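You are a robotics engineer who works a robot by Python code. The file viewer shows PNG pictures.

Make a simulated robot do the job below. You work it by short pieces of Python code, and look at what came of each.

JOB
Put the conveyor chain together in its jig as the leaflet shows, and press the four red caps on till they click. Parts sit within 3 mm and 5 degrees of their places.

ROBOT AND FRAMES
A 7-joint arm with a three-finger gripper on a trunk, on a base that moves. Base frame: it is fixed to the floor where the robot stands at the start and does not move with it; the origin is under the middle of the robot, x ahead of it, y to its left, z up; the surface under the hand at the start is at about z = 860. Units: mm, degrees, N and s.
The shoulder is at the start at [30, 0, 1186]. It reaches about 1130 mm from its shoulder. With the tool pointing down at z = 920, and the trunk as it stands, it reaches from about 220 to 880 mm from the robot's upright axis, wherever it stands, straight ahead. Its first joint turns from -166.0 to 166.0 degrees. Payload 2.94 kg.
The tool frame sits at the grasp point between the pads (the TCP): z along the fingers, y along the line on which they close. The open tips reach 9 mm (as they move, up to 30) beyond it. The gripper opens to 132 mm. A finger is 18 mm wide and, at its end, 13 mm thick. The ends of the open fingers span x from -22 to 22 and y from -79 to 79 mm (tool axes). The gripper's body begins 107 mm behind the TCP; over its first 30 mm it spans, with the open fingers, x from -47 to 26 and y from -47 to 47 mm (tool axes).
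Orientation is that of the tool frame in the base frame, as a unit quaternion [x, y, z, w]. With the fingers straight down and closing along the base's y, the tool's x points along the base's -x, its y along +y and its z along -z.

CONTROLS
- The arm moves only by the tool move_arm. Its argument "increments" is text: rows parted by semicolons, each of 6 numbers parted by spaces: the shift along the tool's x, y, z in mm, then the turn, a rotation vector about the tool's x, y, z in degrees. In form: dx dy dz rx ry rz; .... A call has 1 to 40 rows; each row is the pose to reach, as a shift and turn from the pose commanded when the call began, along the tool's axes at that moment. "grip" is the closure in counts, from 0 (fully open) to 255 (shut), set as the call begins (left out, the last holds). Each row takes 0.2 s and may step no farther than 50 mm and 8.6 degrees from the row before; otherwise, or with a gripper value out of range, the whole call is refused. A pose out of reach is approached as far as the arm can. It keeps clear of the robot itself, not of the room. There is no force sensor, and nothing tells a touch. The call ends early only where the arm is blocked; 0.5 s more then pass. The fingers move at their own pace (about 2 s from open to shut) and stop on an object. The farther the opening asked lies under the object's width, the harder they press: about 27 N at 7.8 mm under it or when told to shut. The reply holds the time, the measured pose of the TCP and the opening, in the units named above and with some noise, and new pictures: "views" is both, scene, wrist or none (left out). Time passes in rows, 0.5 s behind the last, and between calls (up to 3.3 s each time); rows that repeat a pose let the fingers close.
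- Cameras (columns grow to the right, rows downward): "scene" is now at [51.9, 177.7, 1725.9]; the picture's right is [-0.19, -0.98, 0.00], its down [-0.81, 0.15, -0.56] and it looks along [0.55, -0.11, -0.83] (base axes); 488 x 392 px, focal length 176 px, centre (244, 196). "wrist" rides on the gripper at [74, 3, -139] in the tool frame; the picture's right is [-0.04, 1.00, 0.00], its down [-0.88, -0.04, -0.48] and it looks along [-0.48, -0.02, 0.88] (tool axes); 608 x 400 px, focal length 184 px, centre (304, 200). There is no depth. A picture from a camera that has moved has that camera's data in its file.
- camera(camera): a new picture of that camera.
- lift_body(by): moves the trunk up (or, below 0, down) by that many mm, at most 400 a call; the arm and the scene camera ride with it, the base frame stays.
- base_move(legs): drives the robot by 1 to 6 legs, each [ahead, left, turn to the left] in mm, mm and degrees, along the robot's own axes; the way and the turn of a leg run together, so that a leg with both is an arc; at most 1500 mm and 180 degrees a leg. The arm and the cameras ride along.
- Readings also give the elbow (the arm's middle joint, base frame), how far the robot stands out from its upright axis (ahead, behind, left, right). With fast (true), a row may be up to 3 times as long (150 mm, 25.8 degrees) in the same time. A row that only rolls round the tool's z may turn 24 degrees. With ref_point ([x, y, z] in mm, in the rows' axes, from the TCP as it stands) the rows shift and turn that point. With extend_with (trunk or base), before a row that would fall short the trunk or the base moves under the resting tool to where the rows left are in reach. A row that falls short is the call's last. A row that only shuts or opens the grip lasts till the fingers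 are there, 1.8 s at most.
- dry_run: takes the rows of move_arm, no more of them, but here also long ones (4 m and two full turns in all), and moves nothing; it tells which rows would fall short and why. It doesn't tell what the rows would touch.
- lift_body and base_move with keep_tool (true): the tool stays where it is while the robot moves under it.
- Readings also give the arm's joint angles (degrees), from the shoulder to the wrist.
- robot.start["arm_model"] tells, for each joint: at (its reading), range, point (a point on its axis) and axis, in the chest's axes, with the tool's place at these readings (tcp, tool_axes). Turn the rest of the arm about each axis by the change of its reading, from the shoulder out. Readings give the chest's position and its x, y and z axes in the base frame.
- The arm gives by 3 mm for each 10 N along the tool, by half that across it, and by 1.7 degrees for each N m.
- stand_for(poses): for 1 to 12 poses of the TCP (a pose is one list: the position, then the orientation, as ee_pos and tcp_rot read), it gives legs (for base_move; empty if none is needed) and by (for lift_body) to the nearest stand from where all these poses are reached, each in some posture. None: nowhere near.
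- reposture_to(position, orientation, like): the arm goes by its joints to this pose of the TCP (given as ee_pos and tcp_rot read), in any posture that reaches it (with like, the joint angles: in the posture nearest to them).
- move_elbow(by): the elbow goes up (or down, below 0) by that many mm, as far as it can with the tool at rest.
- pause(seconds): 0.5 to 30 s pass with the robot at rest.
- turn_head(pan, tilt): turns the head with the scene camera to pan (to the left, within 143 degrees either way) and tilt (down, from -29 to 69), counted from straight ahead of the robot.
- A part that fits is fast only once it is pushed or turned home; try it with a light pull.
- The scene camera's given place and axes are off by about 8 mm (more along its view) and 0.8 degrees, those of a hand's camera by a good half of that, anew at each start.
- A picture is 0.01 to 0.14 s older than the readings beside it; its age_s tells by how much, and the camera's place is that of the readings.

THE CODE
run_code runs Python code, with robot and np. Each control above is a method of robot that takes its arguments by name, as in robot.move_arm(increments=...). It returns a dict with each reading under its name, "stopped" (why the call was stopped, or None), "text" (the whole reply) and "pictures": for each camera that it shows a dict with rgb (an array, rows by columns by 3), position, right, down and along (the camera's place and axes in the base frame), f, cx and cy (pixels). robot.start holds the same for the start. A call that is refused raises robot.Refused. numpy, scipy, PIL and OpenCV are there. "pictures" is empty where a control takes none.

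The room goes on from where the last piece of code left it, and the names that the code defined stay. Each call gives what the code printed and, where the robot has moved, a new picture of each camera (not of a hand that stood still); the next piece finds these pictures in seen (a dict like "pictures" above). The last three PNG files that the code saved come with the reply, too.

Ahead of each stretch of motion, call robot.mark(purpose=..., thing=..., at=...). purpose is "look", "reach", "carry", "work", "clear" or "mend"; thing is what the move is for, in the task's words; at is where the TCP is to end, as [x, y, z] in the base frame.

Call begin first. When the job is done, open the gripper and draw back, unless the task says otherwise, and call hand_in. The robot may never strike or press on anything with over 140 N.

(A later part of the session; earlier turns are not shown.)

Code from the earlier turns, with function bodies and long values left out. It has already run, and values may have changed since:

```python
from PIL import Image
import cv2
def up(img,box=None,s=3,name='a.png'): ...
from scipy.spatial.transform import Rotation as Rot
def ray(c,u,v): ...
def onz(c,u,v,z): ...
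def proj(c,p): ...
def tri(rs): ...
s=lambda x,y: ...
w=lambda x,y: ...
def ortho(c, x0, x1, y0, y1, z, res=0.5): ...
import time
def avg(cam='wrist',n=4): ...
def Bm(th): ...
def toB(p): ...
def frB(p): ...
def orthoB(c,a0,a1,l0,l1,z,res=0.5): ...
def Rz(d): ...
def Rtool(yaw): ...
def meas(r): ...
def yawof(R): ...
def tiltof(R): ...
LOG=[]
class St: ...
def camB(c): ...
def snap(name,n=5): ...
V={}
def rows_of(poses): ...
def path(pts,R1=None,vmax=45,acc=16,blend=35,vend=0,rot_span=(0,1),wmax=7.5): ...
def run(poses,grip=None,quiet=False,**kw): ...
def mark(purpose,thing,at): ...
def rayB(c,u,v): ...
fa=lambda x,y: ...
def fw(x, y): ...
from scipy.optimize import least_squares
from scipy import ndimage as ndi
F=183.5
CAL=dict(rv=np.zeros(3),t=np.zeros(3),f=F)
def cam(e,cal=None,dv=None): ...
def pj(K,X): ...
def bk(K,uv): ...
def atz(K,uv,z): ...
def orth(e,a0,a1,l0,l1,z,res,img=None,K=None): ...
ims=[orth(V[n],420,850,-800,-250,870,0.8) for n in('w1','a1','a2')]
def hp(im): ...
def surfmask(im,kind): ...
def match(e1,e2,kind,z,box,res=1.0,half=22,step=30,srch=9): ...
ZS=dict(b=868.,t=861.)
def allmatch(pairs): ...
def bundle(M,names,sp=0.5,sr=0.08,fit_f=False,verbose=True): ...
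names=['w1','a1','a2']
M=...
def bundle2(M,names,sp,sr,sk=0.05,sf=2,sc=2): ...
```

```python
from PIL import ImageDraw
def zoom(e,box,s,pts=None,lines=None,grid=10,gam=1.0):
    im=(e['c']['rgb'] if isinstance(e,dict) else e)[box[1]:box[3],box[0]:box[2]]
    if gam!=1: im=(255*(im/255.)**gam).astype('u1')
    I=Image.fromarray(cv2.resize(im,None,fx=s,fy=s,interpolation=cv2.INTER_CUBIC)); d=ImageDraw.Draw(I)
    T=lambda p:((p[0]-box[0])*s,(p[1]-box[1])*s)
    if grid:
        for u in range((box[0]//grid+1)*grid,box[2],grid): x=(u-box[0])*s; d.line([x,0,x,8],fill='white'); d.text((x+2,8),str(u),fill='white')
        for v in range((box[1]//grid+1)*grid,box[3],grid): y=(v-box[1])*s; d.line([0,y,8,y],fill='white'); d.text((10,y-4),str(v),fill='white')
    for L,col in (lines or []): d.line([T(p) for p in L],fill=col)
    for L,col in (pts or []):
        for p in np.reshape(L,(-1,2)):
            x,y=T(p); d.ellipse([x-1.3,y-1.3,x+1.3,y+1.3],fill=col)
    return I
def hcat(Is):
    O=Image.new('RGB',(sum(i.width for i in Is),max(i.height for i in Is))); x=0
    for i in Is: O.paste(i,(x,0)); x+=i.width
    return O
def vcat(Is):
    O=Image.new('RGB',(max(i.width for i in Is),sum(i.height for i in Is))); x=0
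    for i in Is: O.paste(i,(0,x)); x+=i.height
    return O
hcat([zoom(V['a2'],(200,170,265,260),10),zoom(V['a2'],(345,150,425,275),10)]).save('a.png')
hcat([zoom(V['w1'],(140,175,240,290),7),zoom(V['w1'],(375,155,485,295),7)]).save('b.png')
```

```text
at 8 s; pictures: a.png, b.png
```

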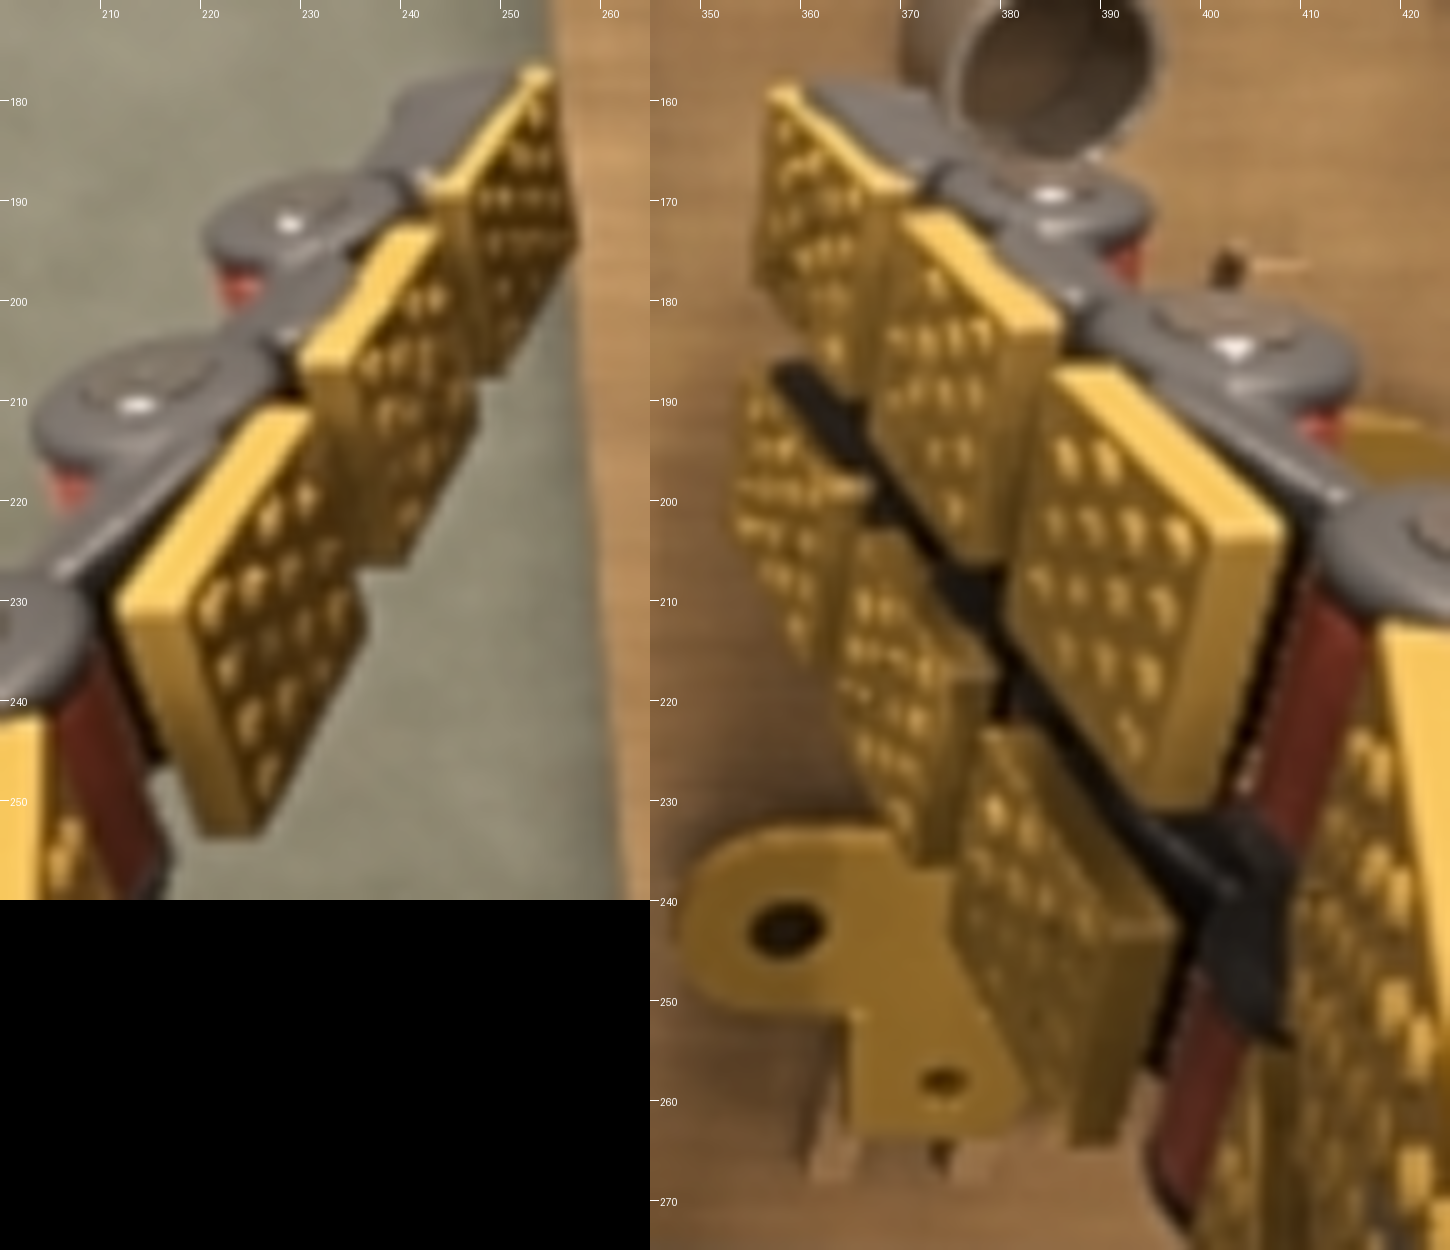

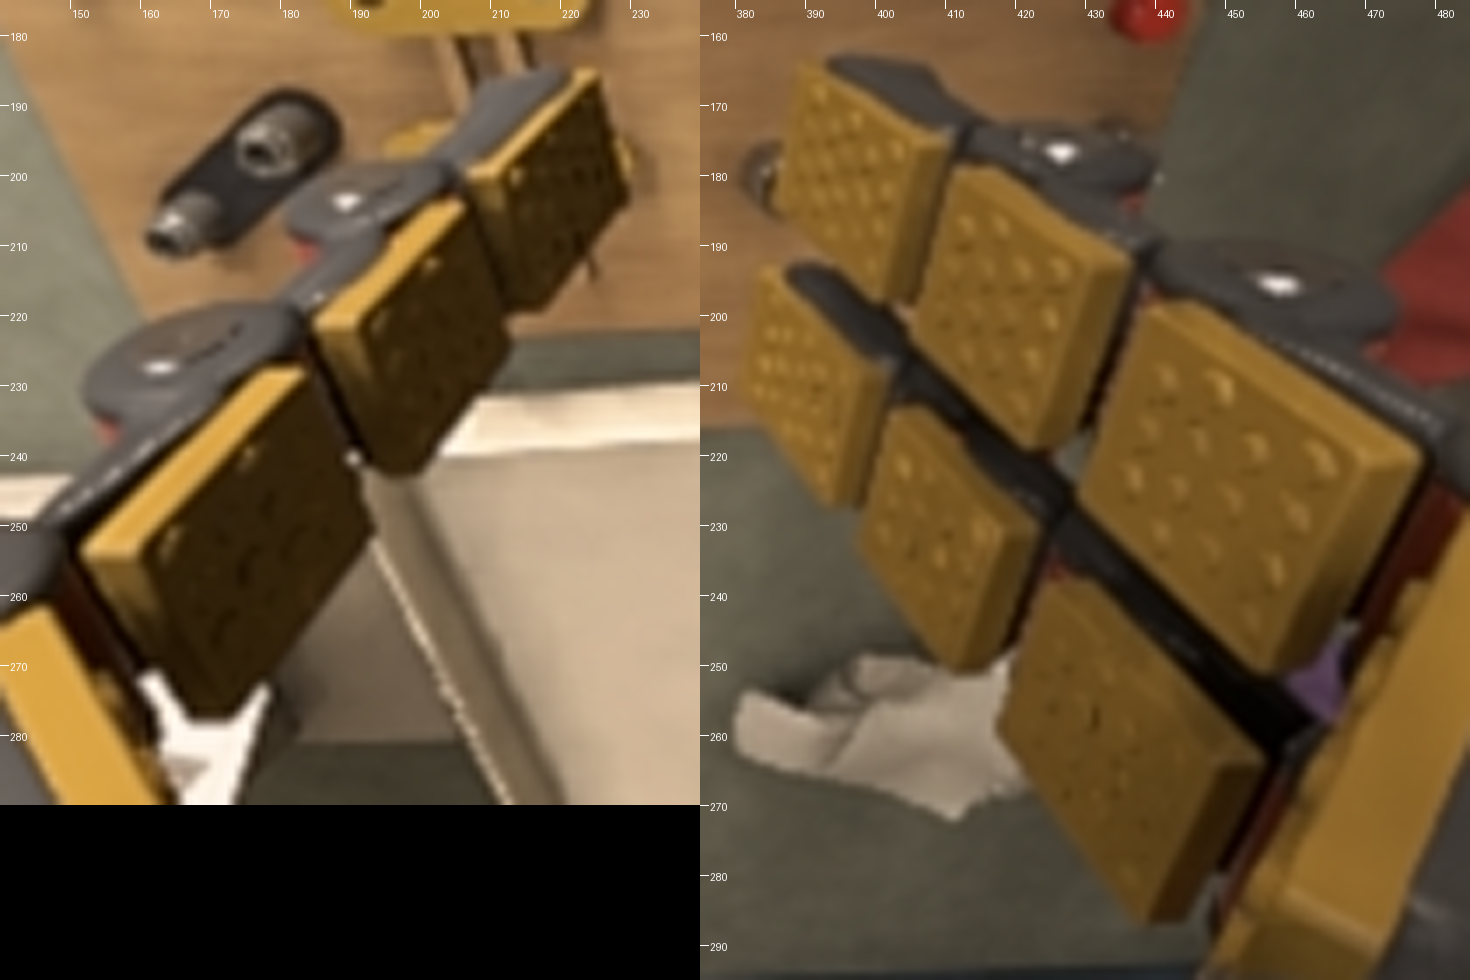

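```python
Rn=np.mean([ (meas(e['r'])[1].T@camB(e['c'])[1]) for e in [V['w0']]+LOG],0); U,_,Vt=np.linalg.svd(Rn); Rn=U@Vt
tn=np.array([74,3.3,-139.3])
obs=[]
def addp(view,g,side,xc,box,s,off,L):
    for k,(a,b,c,d) in enumerate(L):
        for px,sx,zi in((a,1,2*k),(b,-1,2*k),(c,1,2*k+1),(d,-1,2*k+1)):
            if px: obs.append((view,g,side,xc,sx,zi,np.array([box[0]+(px[0]-off)/s,box[1]+px[1]/s])))
addp(0,132,-1,0,(140,175),7,0,[((598,70),(629,197),(497,185),(541,311)),((463,202),(512,345),(357,328),(421,474)),((304,368),(375,525),(140,557),(236,716))])
addp(0,132,1,1,(375,155),7,700,[((799,60),(774,198),(922,150),(876,303)),((950,166),(909,328),(1092,265),(1026,450)),((1143,303),(1075,497),(1366,460),(1258,677))])
addp(0,132,1,-1,(375,155),7,700,[((759,265),(741,388),(868,373),(829,508)),((891,405),(855,542),(1010,535),(953,673)),((1043,580),(995,730),(1226,765),(1143,922))])
addp(1,89.7,-1,0,(200,170),10,0,[((552,68),(581,246),(468,196),(502,379)),((440,225),(480,422),(352,368),(405,570)),((313,407),(369,630),(187,614),(262,840))])
addp(1,89.7,1,1,(345,150),10,650,[((768,87),(752,278),(880,193),(845,400)),((903,212),(868,430),(1020,333),(965,565)),((1054,367),(1003,615),(1215,540),(1140,810))])
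addp(1,89.7,1,-1,(345,150),10,650,[(None,(728,525),None,None),(None,)*4,((980,728),(947,930),(1115,935),(1068,1148))])
def fres(x,sr):
    K=(x[:3],Rn@Rot.from_rotvec(np.radians(x[3:6])).as_matrix(),F); z=np.r_[9,x[6:11]]
    X=np.array([[xc*x[12]+sx*x[11],side*(g/2+x[14]),z[zi]+v*x[13]] for v,g,side,xc,sx,zi,uv in obs])
    return np.r_[((pj(K,X)-np.array([o[-1] for o in obs]))/0.4).ravel(),(x[3:6]-[-0.35,0.38,-0.21])/sr,x[14]/0.5]
for sr in (0.1,1):
    s=least_squares(fres,np.r_[tn,0,0,0,-10,-13,-30,-33,-52,9,13,12,0],args=(sr,)); print(s.x,np.sqrt(np.mean(s.fun**2))); print(np.sqrt(np.diag(np.linalg.inv(s.jac.T@s.jac))))
```

```text
[  67.84    0.13 -133.98    0.12    0.5    -0.11  -18.24  -24.05  -44.63  -51.03  -70.96    8.52   12.86   15.76    2.01] 1.4902912417368095
[0.25 0.19 0.56 0.07 0.07 0.03 0.28 0.28 0.31 0.32 0.37 0.05 0.06 0.15 0.21]
[  67.36   -0.09 -135.04    0.48    0.57   -0.13  -18.53  -24.4   -45.11  -51.54  -71.56    8.51   12.87   15.88    2.13] 1.382470242565514
[0.27 0.26 0.6  0.09 0.1  0.03 0.29 0.29 0.33 0.34 0.39 0.05 0.06 0.15 0.21]
at 8 s; pictures: none, as the robot has not moved
```

```python
def fres2(x,sr):
    K=(x[:3],Rn@Rot.from_rotvec(np.radians(x[3:6])).as_matrix(),F); z=np.r_[9,x[6:11]]
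    X=np.array([[xc*x[12]+sx*x[11],side*(g/2+x[14]+(9-z[zi])*np.radians(x[15+2*v+(side>0)])),z[zi]+v*x[13]] for v,g,side,xc,sx,zi,uv in obs])
    return np.r_[((pj(K,X)-np.array([o[-1] for o in obs]))/0.4).ravel(),(x[3:6]-[-0.35,0.38,-0.21])/sr,x[14]/1.0,x[15:]/1.0,(x[12]-13)/0.1]
for sr in (0.1,1):
    s=least_squares(fres2,np.r_[tn,0,0,0,-10,-13,-30,-33,-52,9,13,12,0,0,0,0,0],args=(sr,)); print(s.x,np.sqrt(np.mean(s.fun**2))); print(np.sqrt(np.diag(np.linalg.inv(s.jac.T@s.jac))))
print(np.c_[[o[:6] for o in obs],s.fun[:2*len(obs)].reshape(-1,2)*0.4][:60])
```

```text
[  68.82    0.83 -131.84   -0.4     0.3    -0.08  -17.22  -22.85  -42.89  -49.17  -68.81    8.55   12.93   15.72    1.01    1.12    1.38    1.07    1.39] 1.1001407058646693
[0.41 0.28 0.8  0.09 0.09 0.03 0.3  0.31 0.39 0.41 0.5  0.06 0.07 0.15 0.32 0.18 0.16 0.18 0.16]
[  69.39    1.91 -131.42   -0.65   -0.03   -0.02  -17.    -22.59  -42.53  -48.78  -68.37    8.58   12.95   15.67    0.97    1.26    1.79    1.      1.78] 1.0767833454914981
[0.51 0.56 0.87 0.17 0.18 0.04 0.33 0.36 0.45 0.48 0.57 0.06 0.07 0.16 0.33 0.23 0.26 0.21 0.23]
[[  0.   132.    -1.     0.     1.     0.    -0.28   0.16]
 [  0.   132.    -1.     0.    -1.     0.     0.17  -0.25]
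 [  0.   132.    -1.     0.     1.     1.    -0.36  -1.16]
 [  0.   132.    -1.     0.    -1.     1.    -0.11   0.57]
 [  0.   132.    -1.     0.     1.     2.     0.69   0.38]
 [  0.   132.    -1.     0.    -1.     2.     0.7    0.15]
 [  0.   132.    -1.     0.     1.     3.    -0.51  -0.6 ]
 [  0.   132.    -1.     0.    -1.     3.    -0.44   0.54]
 [  0.   132.    -1.     0.     1.     4.     0.79   0.22]
 [  0.   132.    -1.     0.    -1.     4.     0.78   0.38]
 [  0.   132.    -1.     0.     1.     5.    -0.55  -0.98]
 [  0.   132.    -1.     0.    -1.     5.    -0.11   0.72]
 [  0.   132.     1.     1.     1.     0.     0.13   0.01]
 [  0.   132.     1.     1.    -1.     0.    -0.06   0.27]
 [  0.   132.     1.     1.     1.     1.    -0.34  -0.7 ]
 [  0.   132.     1.     1.    -1.     1.     0.73   0.13]
 [  0.   132.     1.     1.     1.     2.     0.22   0.25]
 [  0.   132.     1.     1.    -1.     2.     0.05   0.47]
 [  0.   132.     1.     1.     1.     3.    -0.21   0.2 ]
 [  0.   132.     1.     1.    -1.     3.     0.69  -0.17]
 [  0.   132.     1.     1.     1.     4.     0.26   0.28]
 [  0.   132.     1.     1.    -1.     4.     0.36  -0.43]
 [  0.   132.     1.     1.     1.     5.    -0.16   0.16]
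 [  0.   132.     1.     1.    -1.     5.     0.64  -0.58]
 [  0.   132.     1.    -1.     1.     0.     0.32   0.06]
 [  0.   132.     1.    -1.    -1.     0.    -0.3   -0.53]
 [  0.   132.     1.    -1.     1.     1.    -0.67   0.6 ]
 [  0.   132.     1.    -1.    -1.     1.     0.35   0.08]
 [  0.   132.     1.    -1.     1.     2.    -0.15   0.21]
 [  0.   132.     1.    -1.    -1.     2.     0.05  -0.19]
 [  0.   132.     1.    -1.     1.     3.    -0.88  -0.53]
 [  0.   132.     1.    -1.    -1.     3.     0.48   0.48]
 [  0.   132.     1.    -1.     1.     4.     0.61  -0.16]
 [  0.   132.     1.    -1.    -1.     4.    -0.09  -0.37]
 [  0.   132.     1.    -1.     1.     5.    -1.18   0.09]
 [  0.   132.     1.    -1.    -1.     5.    -0.28   0.34]
 [  1.    89.7   -1.     0.     1.     0.    -0.57   0.33]
 [  1.    89.7   -1.     0.    -1.     0.    -0.36  -0.7 ]
 [  1.    89.7   -1.     0.     1.     1.    -0.55  -0.02]
 [  1.    89.7   -1.     0.    -1.     1.     0.08   0.28]
 [  1.    89.7   -1.     0.     1.     2.     0.08   0.3 ]
 [  1.    89.7   -1.     0.    -1.     2.     0.37  -0.37]
 [  1.    89.7   -1.     0.     1.     3.    -0.23  -0.47]
 [  1.    89.7   -1.     0.    -1.     3.    -0.09   0.05]
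 [  1.    89.7   -1.     0.     1.     4.     0.24   0.72]
 [  1.    89.7   -1.     0.    -1.     4.     0.55  -0.3 ]
 [  1.    89.7   -1.     0.     1.     5.    -0.31  -0.44]
 [  1.    89.7   -1.     0.    -1.     5.     0.05   0.12]
 [  1.    89.7    1.     1.     1.     0.     0.46   0.25]
 [  1.    89.7    1.     1.    -1.     0.     0.21  -0.34]
 [  1.    89.7    1.     1.     1.     1.    -0.78  -0.24]
 [  1.    89.7    1.     1.    -1.     1.     0.01  -0.09]
 [  1.    89.7    1.     1.     1.     2.    -0.48   0.49]
 [  1.    89.7    1.     1.    -1.     2.     0.06   0.12]
 [  1.    89.7    1.     1.     1.     3.    -1.11  -0.38]
 [  1.    89.7    1.     1.    -1.     3.     0.25   0.14]
 [  1.    89.7    1.     1.     1.     4.    -0.3    0.49]
 [  1.    89.7    1.     1.    -1.     4.     0.17   0.22]
 [  1.    89.7    1.     1.     1.     5.     0.07  -0.11]
 [  1.    89.7    1.     1.    -1.     5.     0.75   0.26]]
at 8 s; pictures: none, as the robot has not moved
```

```python
TC=np.array([68.5,0.6,-133.0])
CAL['t']=Rn.T@(TC-np.array([74,3,-139.]))
ZS.update(b=871,t=859)
for it in range(2):
    M=allmatch([('w1','a1'),('a1','a2'),('w1','a2')])
    cal,zs,dv=bundle(M,names,0.7,0.08); CAL.update(cal); ZS.update(zs)
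    for n in names: V[n]['dv']=dv[n]
def RC(): return Rn@Rot.from_rotvec(np.radians(CAL['rv'])).as_matrix()
def tcp(e):
    p,R,_=cam(e); Rt=R@RC().T; return p-Rt@TC,Rt
def tipz(g): return -30+np.sqrt(60**2-(g/2-20.4)**2)
for n in names: p,R=tcp(V[n]); print(n,p,yawof(R),tiltof(R),V[n]['cmd'][0])
rot=lambda I:I.rotate(180)
zoom(V['a2'],(420,40,608,155),8).save('a.png')
hcat([zoom(V['a2'],(262,68,358,148),8),zoom(V['a2'],(272,212,344,272),10)]).save('b.png')
zoom(V['a2'],(440,170,608,280),9,gam=0.7).save('c.png')
```

```text
w1 a1 22 50; a1 a2 12 42; w1 a2 12 43; 
rv [-0.36  0.46 -0.23] [0.07 0.08 0.12] f 183.50 z [871.27 859.16] [0.83 0.87] rms 0.53
w1 [ 0.15 -0.43 -0.03 -0.02 -0.04 -0.05]
a1 [ 0.27  0.79  0.72  0.05 -0.01  0.01]
a2 [-0.42 -0.35 -0.69 -0.02  0.05  0.05]
w1 a1 21 50; a1 a2 13 42; w1 a2 12 43; 
rv [-0.35  0.47 -0.23] [0.07 0.08 0.12] f 183.50 z [871.29 859.18] [0.83 0.87] rms 0.57
w1 [ 0.15 -0.47  0.02 -0.02 -0.04 -0.05]
a1 [ 0.31  0.8   0.71  0.05 -0.01  0.01]
a2 [-0.45 -0.33 -0.73 -0.03  0.05  0.05]
w1 [ 572.4  -227.89 1195.52] -0.5346453308932866 [-0.08 -0.09] [ 572.9  -229.25 1194.9 ]
a1 [ 613.02 -621.79 1171.24] 6.100051286079925 [0.09 0.08] [ 612. -622. 1170.]
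a2 [ 609.13 -608.82  965.83] 5.021674255978975 [0.11 0.29] [ 609.5 -608.2  965. ]
at 8 s; pictures: a.png, b.png, c.png
```

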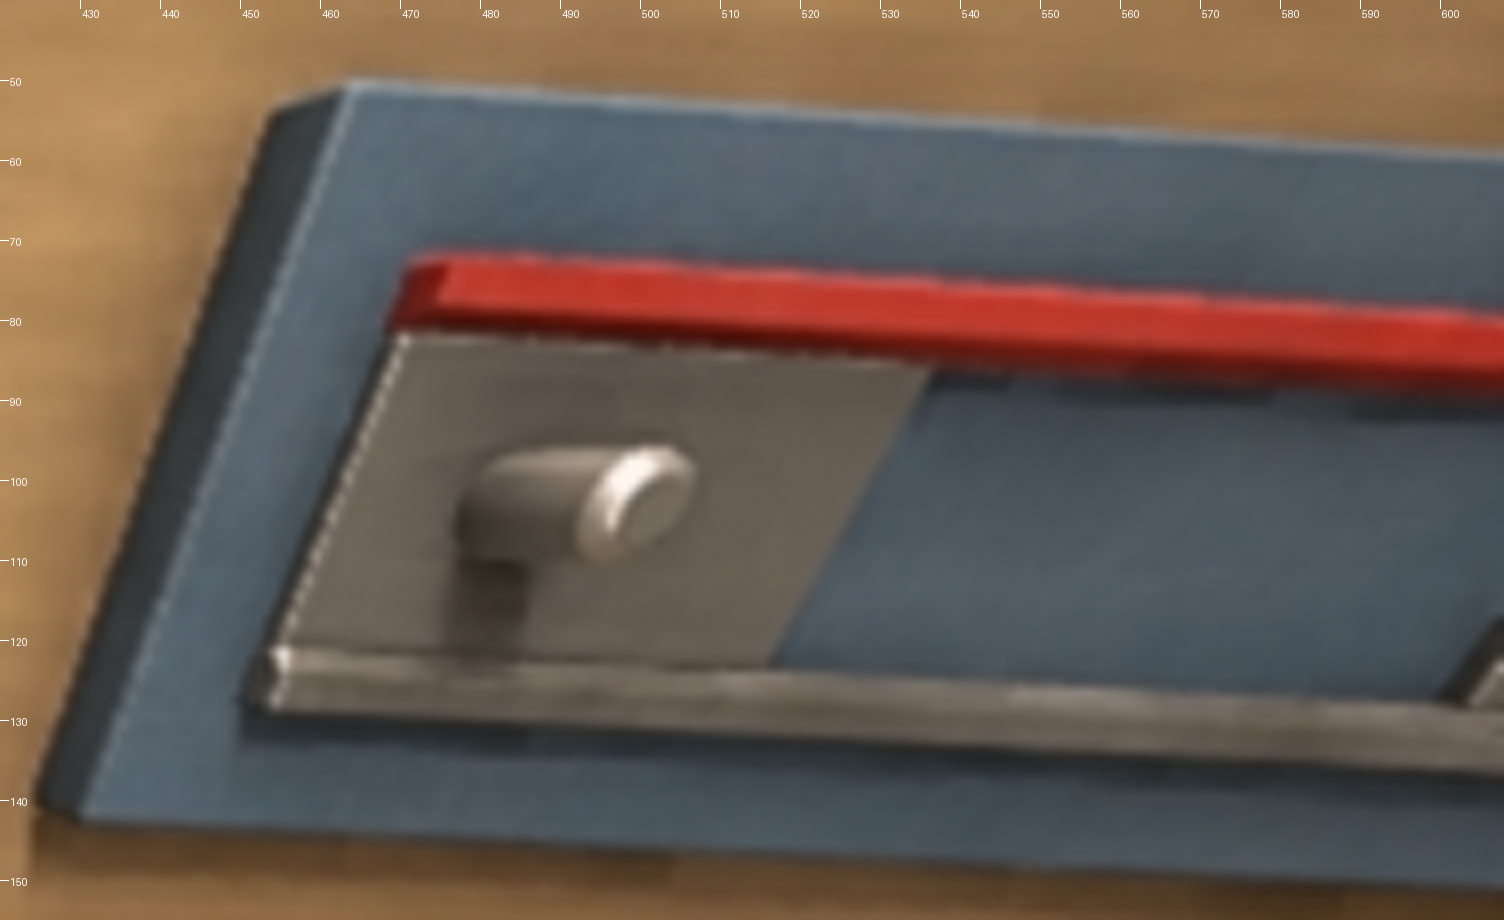

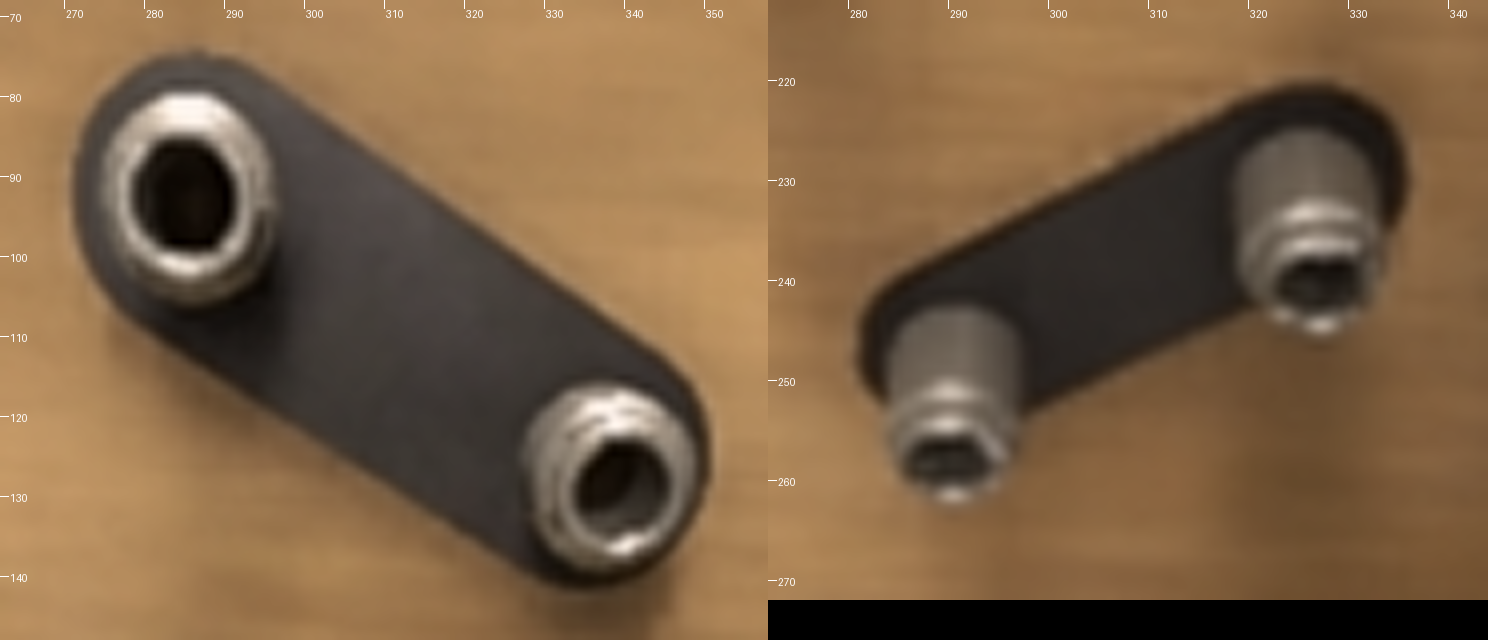

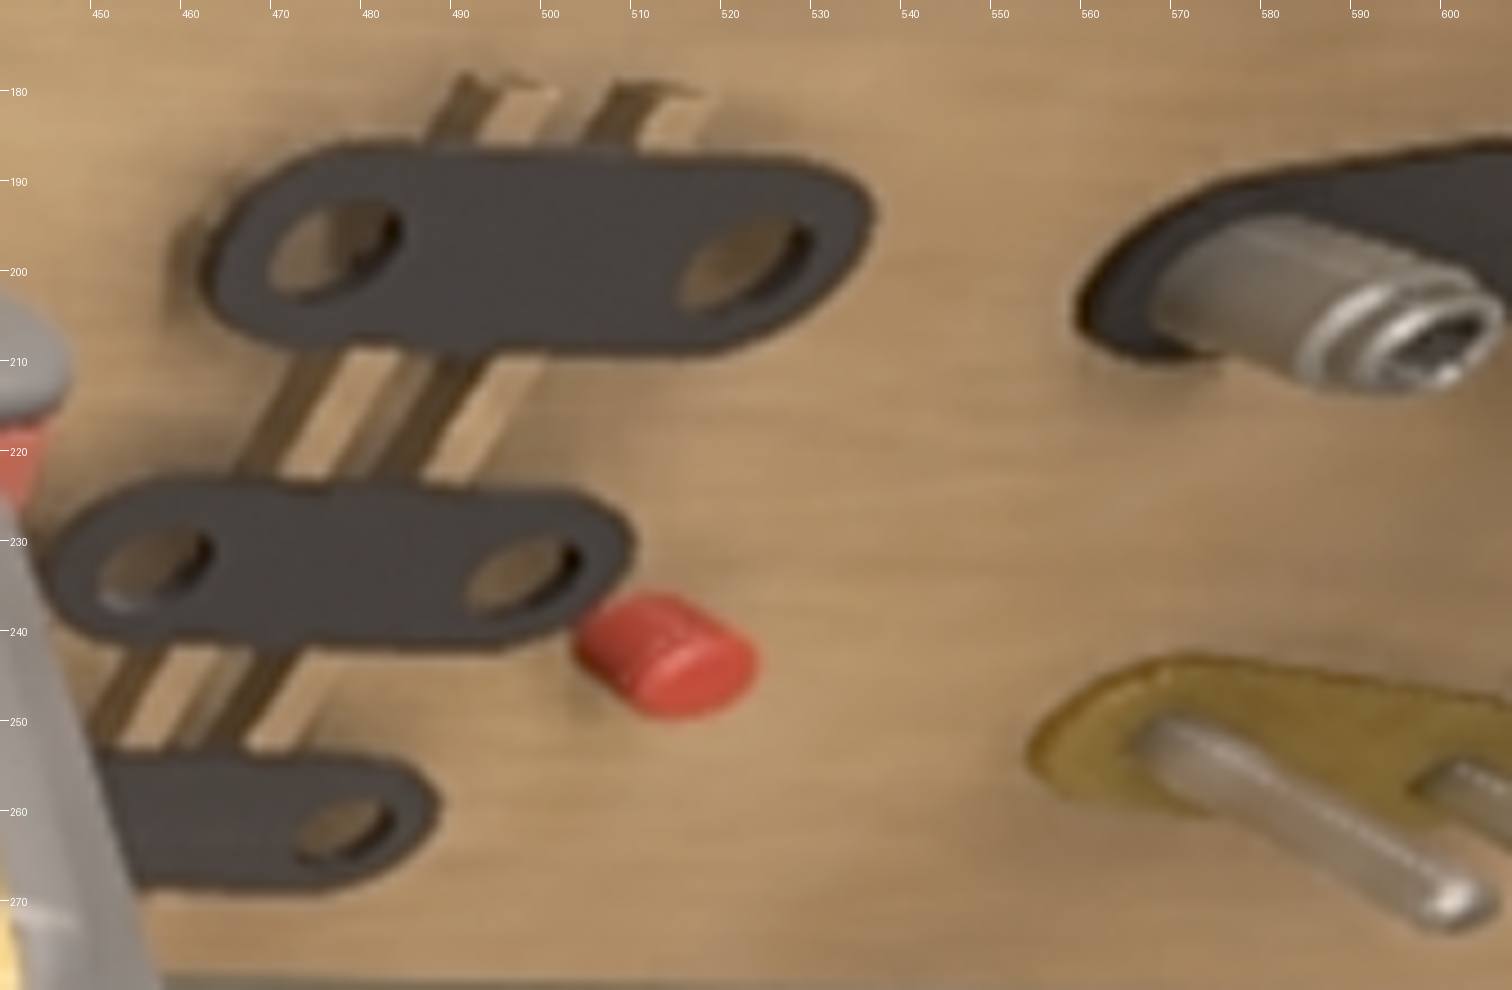

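```python
src=r'''
import numpy as np, cv2
D=dict(p=63.5,Ry=16.5,ty=4.,rp=5.,hp=42.,Rd=16.5,td=4.,rb=10.,hb=25.,rbi=5.8,ht=30.,rs=8.5,rh=8.8,ryh=5.5,rr=13.,rri=10.7,hr=21.,rc=10.,hc=13.,
       jw=42.,jl=196.,jh=10.,ri=18.,ro=24.,hri=18.,rl=183.,hpad=14.,py0=14.,py1=113.,rj=5.,hj=31.,zb=871.3,rack=8.,tabw=12.,tabl=44.,tabh=33.,rth=3.5)
_lc={}
def lin(ex):
    ex=str(ex)
    if ex not in _lc:
        z={k:0. for k in D}; c=eval(ex,{},z); o={'1':c}
        for k in D:
            if k in ex:
                z[k]=1.; v=eval(ex,{},z)-c; z[k]=0.
                if abs(v)>1e-9: o[k]=v
        _lc[ex]=o
    return _lc[ex]
def ev(ex): return sum(v*(1 if k=='1' else D[k]) for k,v in lin(ex).items())
class Cv:
    def __init__(s,n,T,tag): s.t={}; s.n=n; s.T=np.array(T,float)*np.ones((n,3)); s.tag=tag; s.w=1.
    def add(s,ex,vec):
        for k,v in lin(ex).items(): s.t[k]=s.t.get(k,0)+v*np.array(vec,float)*np.ones((s.n,3))
        return s
    def X(s): return sum(v*(1 if k=='1' else D[k]) for k,v in s.t.items())
    def sel(s,m):
        s.t={k:v[m] for k,v in s.t.items()}; s.T=s.T[m]; s.n=len(s.T); return s
EX,EY,EZ=np.eye(3)
def arc(cy,R,z,th,tag,cx=0):
    n=np.stack([np.cos(th),np.sin(th),0*th],1)
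    return Cv(len(th),np.cross(EZ,n),tag).add(cx,EX).add(cy,EY).add(R,n).add(z,EZ),n
def seg(a,b,tag,step=2.,trim=1.5):
    A=np.array([ev(x) for x in a]);Bb=np.array([ev(x) for x in b]);L=np.linalg.norm(Bb-A)
    t=np.linspace(trim/L,1-trim/L,max(2,int(L/step)))[:,None]; c=Cv(len(t),(Bb-A)/L,tag)
    for k,E in enumerate((EX,EY,EZ)): c.add(a[k],(1-t)*E).add(b[k],t*E)
    return c
def facing(c,n,C): return np.einsum('ij,ij->i',n,C-c.X())>0
def ths(R,a=0,b=2*np.pi): n=max(6,int(ev(R)*(b-a)/1.5)); return a+(np.arange(n)+.5)/n*(b-a)
def stadium(R,z0,z1,C,tag='plate',hl='p/2'):
    out=[]
    for z,f in((z0,True),(z1,False)):
        for sg in(1,-1):
            c,n=arc('%d*(%s)'%(sg,hl),R,z,ths(R,0,np.pi)+(0 if sg>0 else np.pi),tag); out.append(c.sel(facing(c,n,C)==f))
            if (sg*C[0]>ev(R))==f: out.append(seg(('%d*%s'%(sg,R),'-'+hl,z),('%d*%s'%(sg,R),hl,z),tag))
    return out
def cyl(cy,R,z0,z1,C,tag,bot=True,top=True,Rt=None,zt=None):
    out=[]; d=C[:2]-[0,ev(cy)]; L=np.linalg.norm(d); r=ev(R)
    if L>r*1.5:
        a0=np.arctan2(d[1],d[0]); da=np.arccos(r/L)
        span=(ev(z1)-ev(z0))*L/np.hypot(L,C[2])
        if span>3:
            for a in(a0+da,a0-da):
                t=np.linspace(.1,.92,max(2,int(span/1.5)))[:,None]
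                out.append(Cv(len(t),EZ,tag).add(cy,EY).add(R,[np.cos(a),np.sin(a),0]).add(z0,(1-t)*EZ).add(z1,t*EZ))
    if bot: c,n=arc(cy,R,z0,ths(R),tag+'b'); out.append(c.sel(facing(c,n,C)))
    if top: c,n=arc(cy,Rt or R,zt or z1,ths(R),tag+'t'); out.append(c.sel(~facing(c,n,C)))
    return out
def hole(cy,R,z0,z1,C,tag='hole',cx=0):
    c,n=arc(cy,R,z1,ths(R),tag,cx); out=[c.sel(facing(c,n,C))]
    c,n=arc(cy,R,z0,ths(R),tag+'f',cx); out.append(c.sel(~facing(c,n,C)))
    return out
ENDS=('p/2','-p/2')
def curves(kind,C):
    o=[]
    if kind=='pin':
        o+=stadium('Ry',0,'ty',C)
        for cy in ENDS: o+=cyl(cy,'rp','ty','hp-2',C,'pin')
    elif kind=='bush':
        o+=stadium('Rd',0,'td',C)
        for cy in ENDS: o+=cyl(cy,'rb','td','hb',C,'bush',top=False)+[arc(cy,'rbi','ht',ths('rbi'),'bore')[0]]
    elif kind=='inner':
        o+=stadium('Rd',0,'td',C)
        for cy in ENDS: o+=hole(cy,'rh',0,'td',C)
    elif kind in('outer','tab'):
        o+=stadium('Ry',0,'ty',C)
        if kind=='tab':
            o=[c.sel(~((c.X()[:,0]>5)&(abs(c.X()[:,1])<D['tabw']+2))) for c in o]
            for sg in(1,-1): o.append(seg(('Ry','%d*tabw'%sg,'ty'),('tabl','%d*tabw'%sg,'ty'),'tab'))
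            o.append(seg(('tabl','-tabw','ty'),('tabl','tabw','ty'),'tab'))
        for cy in ENDS: o.append(arc(cy,'ryh','ty',ths('ryh'),'hole')[0])
    elif kind=='roller':
        o+=cyl(0,'rr',0,'hr',C,'roll')+[arc(0,'rri','hr',ths('rri'),'bore')[0]]
    elif kind=='cap':
        o+=cyl(0,'rc',0,'hc',C,'cap')
    elif kind=='jig':
        for sg in(1,-1):
            S=lambda x:'%d*%s'%(sg,x)
            z=0 if sg*C[0]>D['jw'] else 'jh'; o.append(seg((S('jw'),'-jl',z),(S('jw'),'jl',z),'base',4))
            z=0 if sg*C[1]>D['jl'] else 'jh'; o.append(seg(('-jw',S('jl'),z),('jw',S('jl'),z),'base',3))
            for y,ns in(('py1',-sg),('py0',sg)):
                z='jh' if ns*(C[1]-sg*D[y])>0 else 'hpad'
                o.append(seg(('-ri',S(y),z),('ri',S(y),z),'pad',1.5,3))
            o+=cyl(S('2.5*p'),'rj','hpad','hj-2',C,'jpin',bot=False)
        o.append(seg(('-ro','-rl','hri' if C[0]>-D['ro'] else 'jh'),('-ro','rl','hri' if C[0]>-D['ro'] else 'jh'),'red',3))
        o.append(seg(('-ri','-rl','hri'),('-ri','rl','hri'),'redi',3))
        o.append(seg(('ro','-rl','hri'),('ro','rl','hri'),'white',3))
        if C[0]<D['ri']:
            for a,b in(('py0','py1'),('-py0','-py1')): o.append(seg(('ri',a,'jh'),('ri',b,'jh'),'whitei',3))
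    return [c for c in o if c.n]
def solids(kind):
    d=D; h=d['p']/2
    # (cx,cy,half x,half y,radius,z0,z1)
    if kind=='pin': return [(0,0,0,h,d['Ry'],0,d['ty'])]+[(0,y,0,0,d['rp'],0,d['hp']) for y in(h,-h)]
    if kind=='bush': return [(0,0,0,h,d['Rd'],0,d['td'])]+[(0,y,0,0,d['rb'],0,d['hb']) for y in(h,-h)]+[(0,y,0,0,d['rs'],0,d['ht']) for y in(h,-h)]
    if kind=='inner': return [(0,0,0,h,d['Rd'],0,d['td'])]
    if kind=='outer': return [(0,0,0,h,d['Ry'],0,d['ty'])]
    if kind=='tab': return [(0,0,0,h,d['Ry'],0,d['ty']),(d['tabl']/2,0,d['tabl']/2,d['tabw'],0,0,d['ty'])]
    if kind=='roller': return [(0,0,0,0,d['rr'],0,d['hr'])]
    if kind=='cap': return [(0,0,0,0,d['rc'],0,d['hc'])]
    if kind=='jig':
        m,w=(d['ri']+d['ro'])/2,(d['ro']-d['ri'])/2
        return [(s*m,0,w,d['rl'],0,0,d['hri']) for s in(1,-1)]+[(0,s*2.5*d['p'],0,0,d['rj'],0,d['hj']) for s in(1,-1)]+[(0,0,d['jw'],d['jl'],0,0,d['jh'])]+[(0,s*(d['py1']+d['rl'])/2,d['ri'],(d['rl']-d['py1'])/2,0,0,d['hpad']) for s in(1,-1)]+[(0,0,d['ri'],d['py0'],0,0,d['hpad'])]
def sdf(Q,s):
    qx=np.abs(Q[...,0]-s[0])-s[2]; qy=np.abs(Q[...,1]-s[1])-s[3]
    d2=np.hypot(np.maximum(qx,0),np.maximum(qy,0))+np.minimum(np.maximum(qx,qy),0)-s[4]
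    return np.maximum(d2,np.maximum(s[5]-Q[...,2],Q[...,2]-s[6]))
'''
exec(src)
def oR(q): return Rz(q[3])@Rot.from_rotvec(np.radians([q[4],q[5],0])).as_matrix()
def oT(q): return np.array([q[0],q[1],q[2]+D['zb']])     # z is counted from the board
def gripmask(gap,pad=1.5):
    K=(TC,RC(),F); m=np.zeros((400*4,608*4),'u1'); tz=tipz(gap); g=gap/2
    def hull(X): cv2.fillConvexPoly(m,cv2.convexHull((pj(K,np.array(X))*4).astype('i4')),1)
    for sg,xs in((-1,(-9.5,9.5)),(1,(-22.5,22.5))):
        hull([[x,sg*y,z] for x in xs for y,z in((g,tz+.5),(g+11,tz+.5),(g+15,tz-12),(g+20,tz-24),(g+22,tz-85),(g,tz-85))])
        hull([[x,sg*y,z] for x in (xs[0]-2,xs[1]+2) for y,z in((g,tz-80),(g+24,tz-80),(45,-112),(15,-112))])
    m=cv2.resize(m.astype('f4'),(608,400),interpolation=cv2.INTER_AREA)>0.1; m[318:]=1
    return ndi.distance_transform_edt(~m)<=pad
def prep(e):
    if 'lab' not in e:
        e['lab']=cv2.cvtColor(e['c']['rgb'].astype('f4')/255,cv2.COLOR_RGB2Lab)*np.array([1,1.6,1.6],'f4')
        e['gm']=gripmask(e['r']['finger_gap'])
        e['gm'][:3]=1;e['gm'][:,:3]=1;e['gm'][:,-3:]=1
OB={}   # name -> [kind, pose]
MARCH=np.r_[np.arange(1.5,12,1.5),np.arange(12,110,2.5)]
def assoc(e,on,win=2.0,skip=(),nomask=False):
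    prep(e); K=cam(e); kind,q=OB[on]; R,t=oR(q),oT(q); C=R.T@(K[0]-t)
    cs=[c for c in curves(kind,C) if c.tag not in skip]
    if not cs: return None
    keys=sorted({k for c in cs for k in c.t})
    terms={k:np.concatenate([c.t.get(k,np.zeros((c.n,3))) for c in cs]) for k in keys}
    tag=np.concatenate([[c.tag]*c.n for c in cs]); X=np.concatenate([c.X() for c in cs])@R.T+t; T=np.concatenate([c.T for c in cs])@R.T
    uv=pj(K,X); ok=(uv[:,0]>3)&(uv[:,0]<604)&(uv[:,1]>3)&(uv[:,1]<396)&((X-K[0])@K[1][:,2]>20)
    iu=np.clip(uv,0,[607,399]).astype(int); ok&=~e['gm'][iu[:,1],iu[:,0]]
    if ok.sum()<3: return None
    idx=np.where(ok)[0]; d=K[0]-X[idx]; d/=np.linalg.norm(d,axis=1,keepdims=True)
    Q=X[idx,None]+d[:,None]*MARCH[None,:,None]; vis=np.ones(len(idx),bool)
    for o2 in e['objs']:
        k2,q2=OB[o2]
        if k2!='jig' and kind!='jig' and np.hypot(q2[0]-q[0],q2[1]-q[1])>190: continue
        Ql=(Q-oT(q2))@oR(q2)
        for s_ in solids(k2):
            sd=sdf(Ql,s_)
            if o2==on:
                own=np.abs(sdf((X[idx]-t)@R,s_))<0.3; inner=np.isin(tag[idx],['hole','holef','bore'])&(sdf((X[idx]-t)@R,s_)<0.3)
                own|=np.isin(tag[idx],['pint','jpint'])
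                vis&=inner|np.where(own,sd.min(1)>-1.2,sd[:,3:].min(1)>0.6)
            else: vis&=(sd[:,3:].min(1)>1.2)&(sd.min(1)>-0.5)
    idx=idx[vis]
    if len(idx)<3: return None
    uv=uv[idx]; tt=pj(K,X[idx]+T[idx]*0.2)-uv; tt/=np.linalg.norm(tt,axis=1,keepdims=True)+1e-9; n=tt[:,::-1]*[1,-1]
    s_=np.arange(-win-1.5,win+1.51,0.25); prof=0
    for o in(-.8,0,.8):
        pp=uv[:,None]+n[:,None]*s_[None,:,None]+tt[:,None]*o-.5
        prof=prof+np.stack([ndi.map_coordinates(e['lab'][...,k],[pp[...,1],pp[...,0]],order=1,mode='nearest') for k in range(3)],-1)/3
    g=np.linalg.norm(ndi.gaussian_filter1d(prof,2.0,axis=1,order=1,mode='nearest'),axis=2)*4
    pk=np.zeros_like(g,bool); pk[:,1:-1]=(g[:,1:-1]>=g[:,:-2])&(g[:,1:-1]>g[:,2:]); pk[:,abs(s_)>win]=False
    sc=np.where(pk,g*np.exp(-.5*(s_/(win*0.7))**2),0); j=sc.argmax(1); ar=np.arange(len(j)); good=(sc.max(1)>0)&(g[ar,j]>2.0)
    j=np.clip(j,1,len(s_)-2); a,b,c=g[ar,j-1],g[ar,j],g[ar,j+1]
    off=s_[j]+0.25*np.clip(0.5*(a-c)/(a-2*b+c-1e-9),-1,1)
    if good.sum()<3: return None
    return dict(e=e,on=on,terms={k:v[idx][good] for k,v in terms.items()},uv=(uv+n*off[:,None])[good],n=n[good],w=np.minimum(1,b/8)[good],tag=tag[idx][good])
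def bres(b):
    q=OB[b['on']][1]; X=sum(v*(1 if k=='1' else D[k]) for k,v in b['terms'].items())@oR(q).T+oT(q)
    return np.einsum('ij,ij->i',pj(cam(b['e']),X)-b['uv'],b['n'])
def getp(k):
    if k[0]=='D': return D[k[1]]
    if k[0]=='O': return OB[k[1]][1][k[2]]
    if k[0]=='V': return V[k[1]]['dv'][k[2]]
    if k[0]=='C': return CAL['rv'][k[1]]
def setp(k,v):
    if k[0]=='D': D[k[1]]=v
    if k[0]=='O': OB[k[1]][1][k[2]]=v
    if k[0]=='V': V[k[1]]['dv'][k[2]]=v
    if k[0]=='C': CAL['rv'][k[1]]=v
def solve(pairs,free,wins=(3,2,1.5,1.2),sig=0.5,skip=(),extra=None):
    """free: {key:(prior mean or None, sigma)}"""
    keys=list(free); ix={k:i for i,k in enumerate(keys)}
    mu=np.array([getp(k) if free[k][0] is None else free[k][0] for k in keys]); sg=np.array([free[k][1] for k in keys])
    for win in wins:
        bl=[b for b in (assoc(V[v],o,win,skip) for v,o in pairs) if b]
        for it in range(3):
            x=np.array([getp(k) for k in keys]); H=np.diag(1/sg**2); gv=(x-mu)/sg**2
            for b in bl:
                r0=bres(b); b['r']=r0; w=b['w']/sig**2/(1+(r0/(0.3*win))**2)
                dep=[k for k in keys if (k[0]=='D' and (k[1] in b['terms'] or k[1]=='zb')) or (k[0]=='O' and k[1]==b['on']) or (k[0]=='V' and k[1]==b['e']['name']) or k[0]=='C']
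                if not dep: continue
                J=np.zeros((len(r0),len(dep)))
                for i,k in enumerate(dep):
                    v=getp(k); setp(k,v+1e-3); J[:,i]=(bres(b)-r0)/1e-3; setp(k,v)
                ii=[ix[k] for k in dep]; H[np.ix_(ii,ii)]+=J.T@(J*w[:,None]); gv[ii]+=J.T@(w*r0)
            dx=-np.linalg.solve(H,gv)
            for k,v in zip(keys,x+dx): setp(k,v)
    sd=dict(zip(keys,np.sqrt(np.diag(np.linalg.inv(H)))))
    for b in bl: b['r']=bres(b)
    return bl,sd
def overlay(e,box,s,objs=None,bl=None,gam=0.8,flip=True):
    K=cam(e); pts=[]; prep(e)
    if bl is not None:
        for b in bl:
            if b['e'] is e:
                P_=b['uv']+b['n']*b['r'][:,None]; good=abs(b['r'])<0.5
                pts+=[(P_[good],'lime'),(P_[~good],'magenta')]
    for on in objs or []:
        kind,q=OB[on]; R,t=oR(q),oT(q)
        for c in curves(kind,R.T@(K[0]-t)): pts.append((pj(K,c.X()@R.T+t),'cyan'))
    I=zoom(e,box,s,pts=pts,grid=0,gam=gam)
    return I.rotate(180) if flip else I
for n in names: V[n]['dv']=np.array(V[n]['dv'],float)
CAL['rv']=np.array(CAL['rv'],float)
Image.fromarray(orth(V['w1'],440,840,-700,160,875,0.55)).save('a.png')
Image.fromarray(orth(V['a1'],440,840,-700,160,875,0.55)).save('b.png')
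```

```text
at 8 s; pictures: a.png, b.png
```

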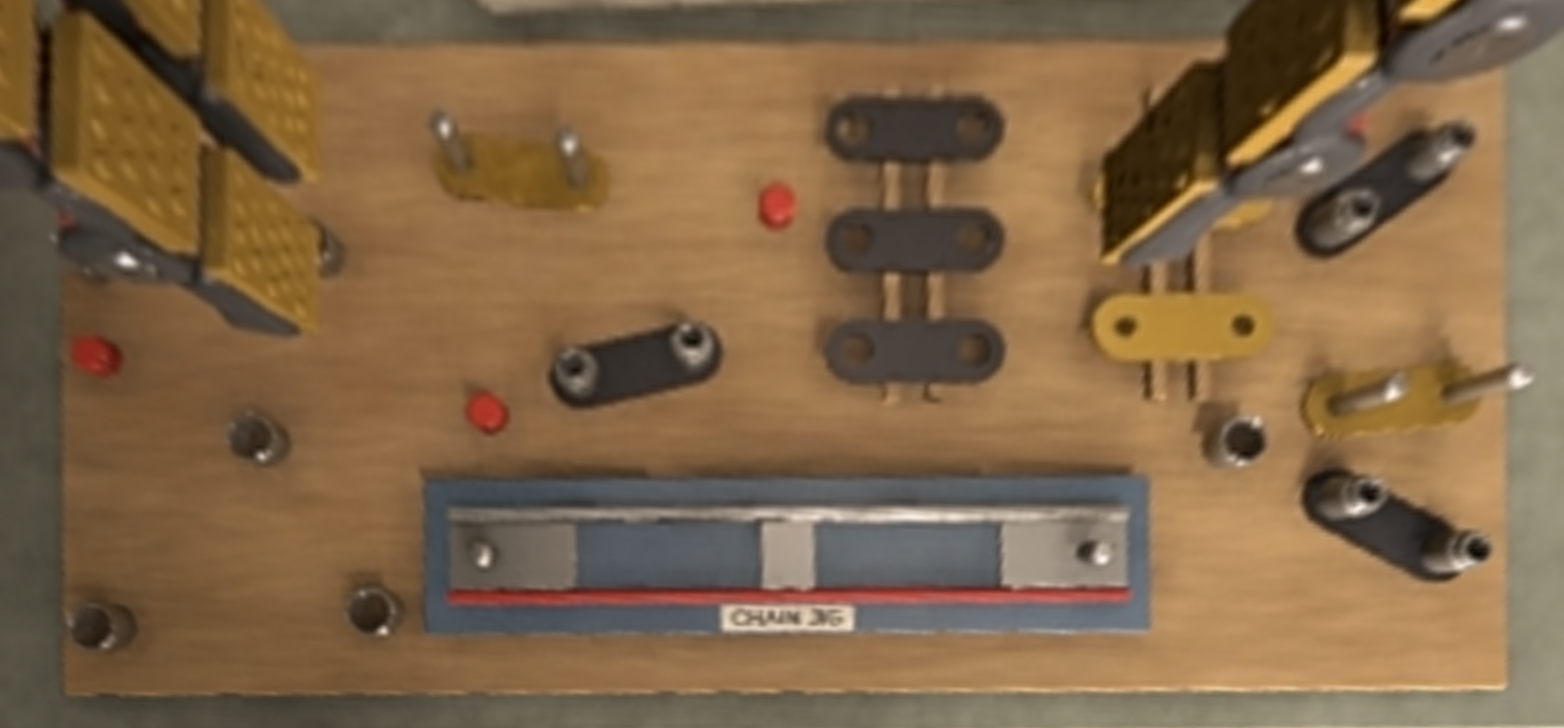

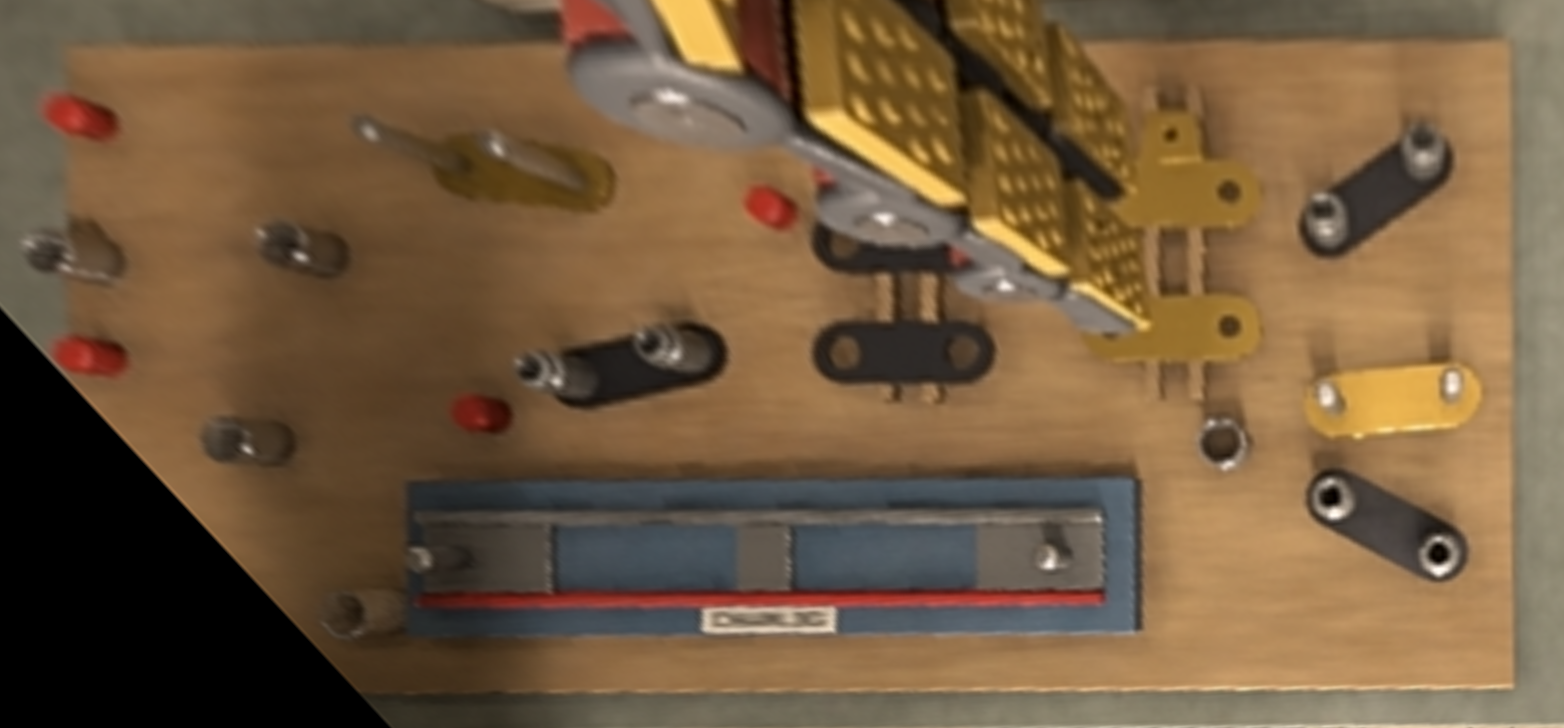

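```python
def px2(x,y,z,v='w1'):
    K=cam(V[v]); return atz(K,pj(K,[840-.55*y,160-.55*x,875]),D['zb']+z)
def addo(n,kind,x,y,zfeat,z=0,yaw=0,v='w1'):
    p=px2(x,y,zfeat,v); OB[n]=[kind,np.array([p[0],p[1],z,yaw,0,0.])]
addo('jig','jig',788,555,10)
addo('pinA','pin',1393,400,4,0,5,'a1'); addo('pinB','pin',520,174,4,0,-6)
addo('bushA','bush',1387,524,4,0,-28,'a1'); addo('bushB','bush',1376,192,4,0,36,'a1'); addo('bushC','bush',635,366,4,0,12)
addo('in1','inner',914,351,12,8); addo('in2','inner',915,240,12,8); addo('in3','inner',915,128,12,8)
addo('outer','outer',1184,326,12,8); addo('tab','tab',1171,192,12,8,0,'a1')
addo('ro1','roller',1223,443,21,0,0,'a1'); addo('ro2','roller',370,610,21); addo('ro3','roller',254,436,21); addo('ro4','roller',93,625,21)
addo('ro5','roller',283,244,21,0,0,'a1'); addo('ro6','roller',50,250,21,0,0,'a1')
addo('cap1','cap',777,203,13); addo('cap2','cap',485,412,13); addo('cap3','cap',91,355,13); addo('cap4','cap',63,112,13,0,0,'a1')
for n in names: V[n]['objs']=list(OB)
def ofree(o,idx=None,s=5):
    k=OB[o][0]
    if idx is None: idx=(0,1) if k in('roller','cap') else (0,1,3)
    return {('O',o,i):(None,s) for i in idx}
def vfree(v,sp=0.6,sr=0.07): return {('V',v,i):(0,sp if i<3 else sr) for i in range(6)}
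free={}
for o in OB: free.update(ofree(o))
for o in('in1','in2','in3','outer','tab'): free.update(ofree(o,(2,),3))
for k in D:
    if k not in('zb','rack','rl','rs','tabh','rth'): free[('D',k)]=(None,2.0)
pairs=[(v,o) for v in names for o in OB]
t=time.time(); bl,sd=solve(pairs,free,wins=(2.5,2,1.5,1.2,1.2)); print(time.time()-t)
def showD(sd): print('  '.join('%s %.2f(%.2f)'%(k,D[k],sd[('D',k)]) for k in D if ('D',k) in sd))
showD(sd)
for o in OB: print(o,OB[o][1][:4])
overlay(V['a2'],(255,40,608,285),4,bl=bl).save('a.png')
overlay(V['w1'],(100,65,480,225),4,bl=bl).save('b.png')
overlay(V['a1'],(280,60,608,225),4,bl=bl).save('c.png')
```

```text
10.027709245681763
p 63.52(0.06)  Ry 16.79(0.05)  ty 4.38(0.16)  rp 5.78(0.06)  hp 41.24(0.30)  Rd 16.61(0.04)  td 3.76(0.12)  rb 10.63(0.06)  hb 25.00(2.00)  rbi 5.54(0.06)  ht 26.10(0.12)  rh 8.62(0.08)  ryh 5.24(0.12)  rr 11.75(0.07)  rri 10.84(0.07)  hr 18.76(0.15)  rc 9.17(0.09)  hc 12.32(0.23)  jw 42.06(0.05)  jl 194.71(0.12)  jh 14.24(0.18)  ri 17.92(0.04)  ro 25.43(0.06)  hri 18.20(0.51)  hpad 18.00(0.21)  py0 13.69(0.15)  py1 113.72(0.17)  rj 6.09(0.14)  hj 30.08(0.36)  tabw 16.32(0.49)  tabl 44.22(0.47)
jig [ 533.8  -271.73    0.      0.28]
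pinA [ 620.25 -605.86    0.      5.88]
pinB [ 745.4  -126.41    0.     -7.26]
bushA [ 551.31 -602.82    0.    -27.69]
bushB [ 734.26 -596.7     0.     35.43]
bushC [ 639.4  -189.05    0.     12.48]
in1 [ 644.87 -341.3     8.      0.25]
in2 [ 704.95 -340.98    8.1     0.21]
in3 [ 765.31 -340.5     7.68    0.06]
outer [ 658.01 -486.05    7.97    0.49]
tab [ 730.31 -486.25    7.51    1.15]
ro1 [ 594.74 -515.66    0.      0.  ]
ro2 [504.67 -48.98   0.     0.  ]
ro3 [596.62  14.2    0.     0.  ]
ro4 [495.95  99.12   0.     0.  ]
ro5 [700.33 -16.13   0.     0.  ]
ro6 [697.76 108.35   0.     0.  ]
cap1 [ 724.79 -266.51    0.      0.  ]
cap2 [ 612.26 -108.4     0.      0.  ]
cap3 [643.5  105.23   0.     0.  ]
cap4 [774.02 110.91   0.     0.  ]
at 8 s; pictures: a.png, b.png, c.png
```

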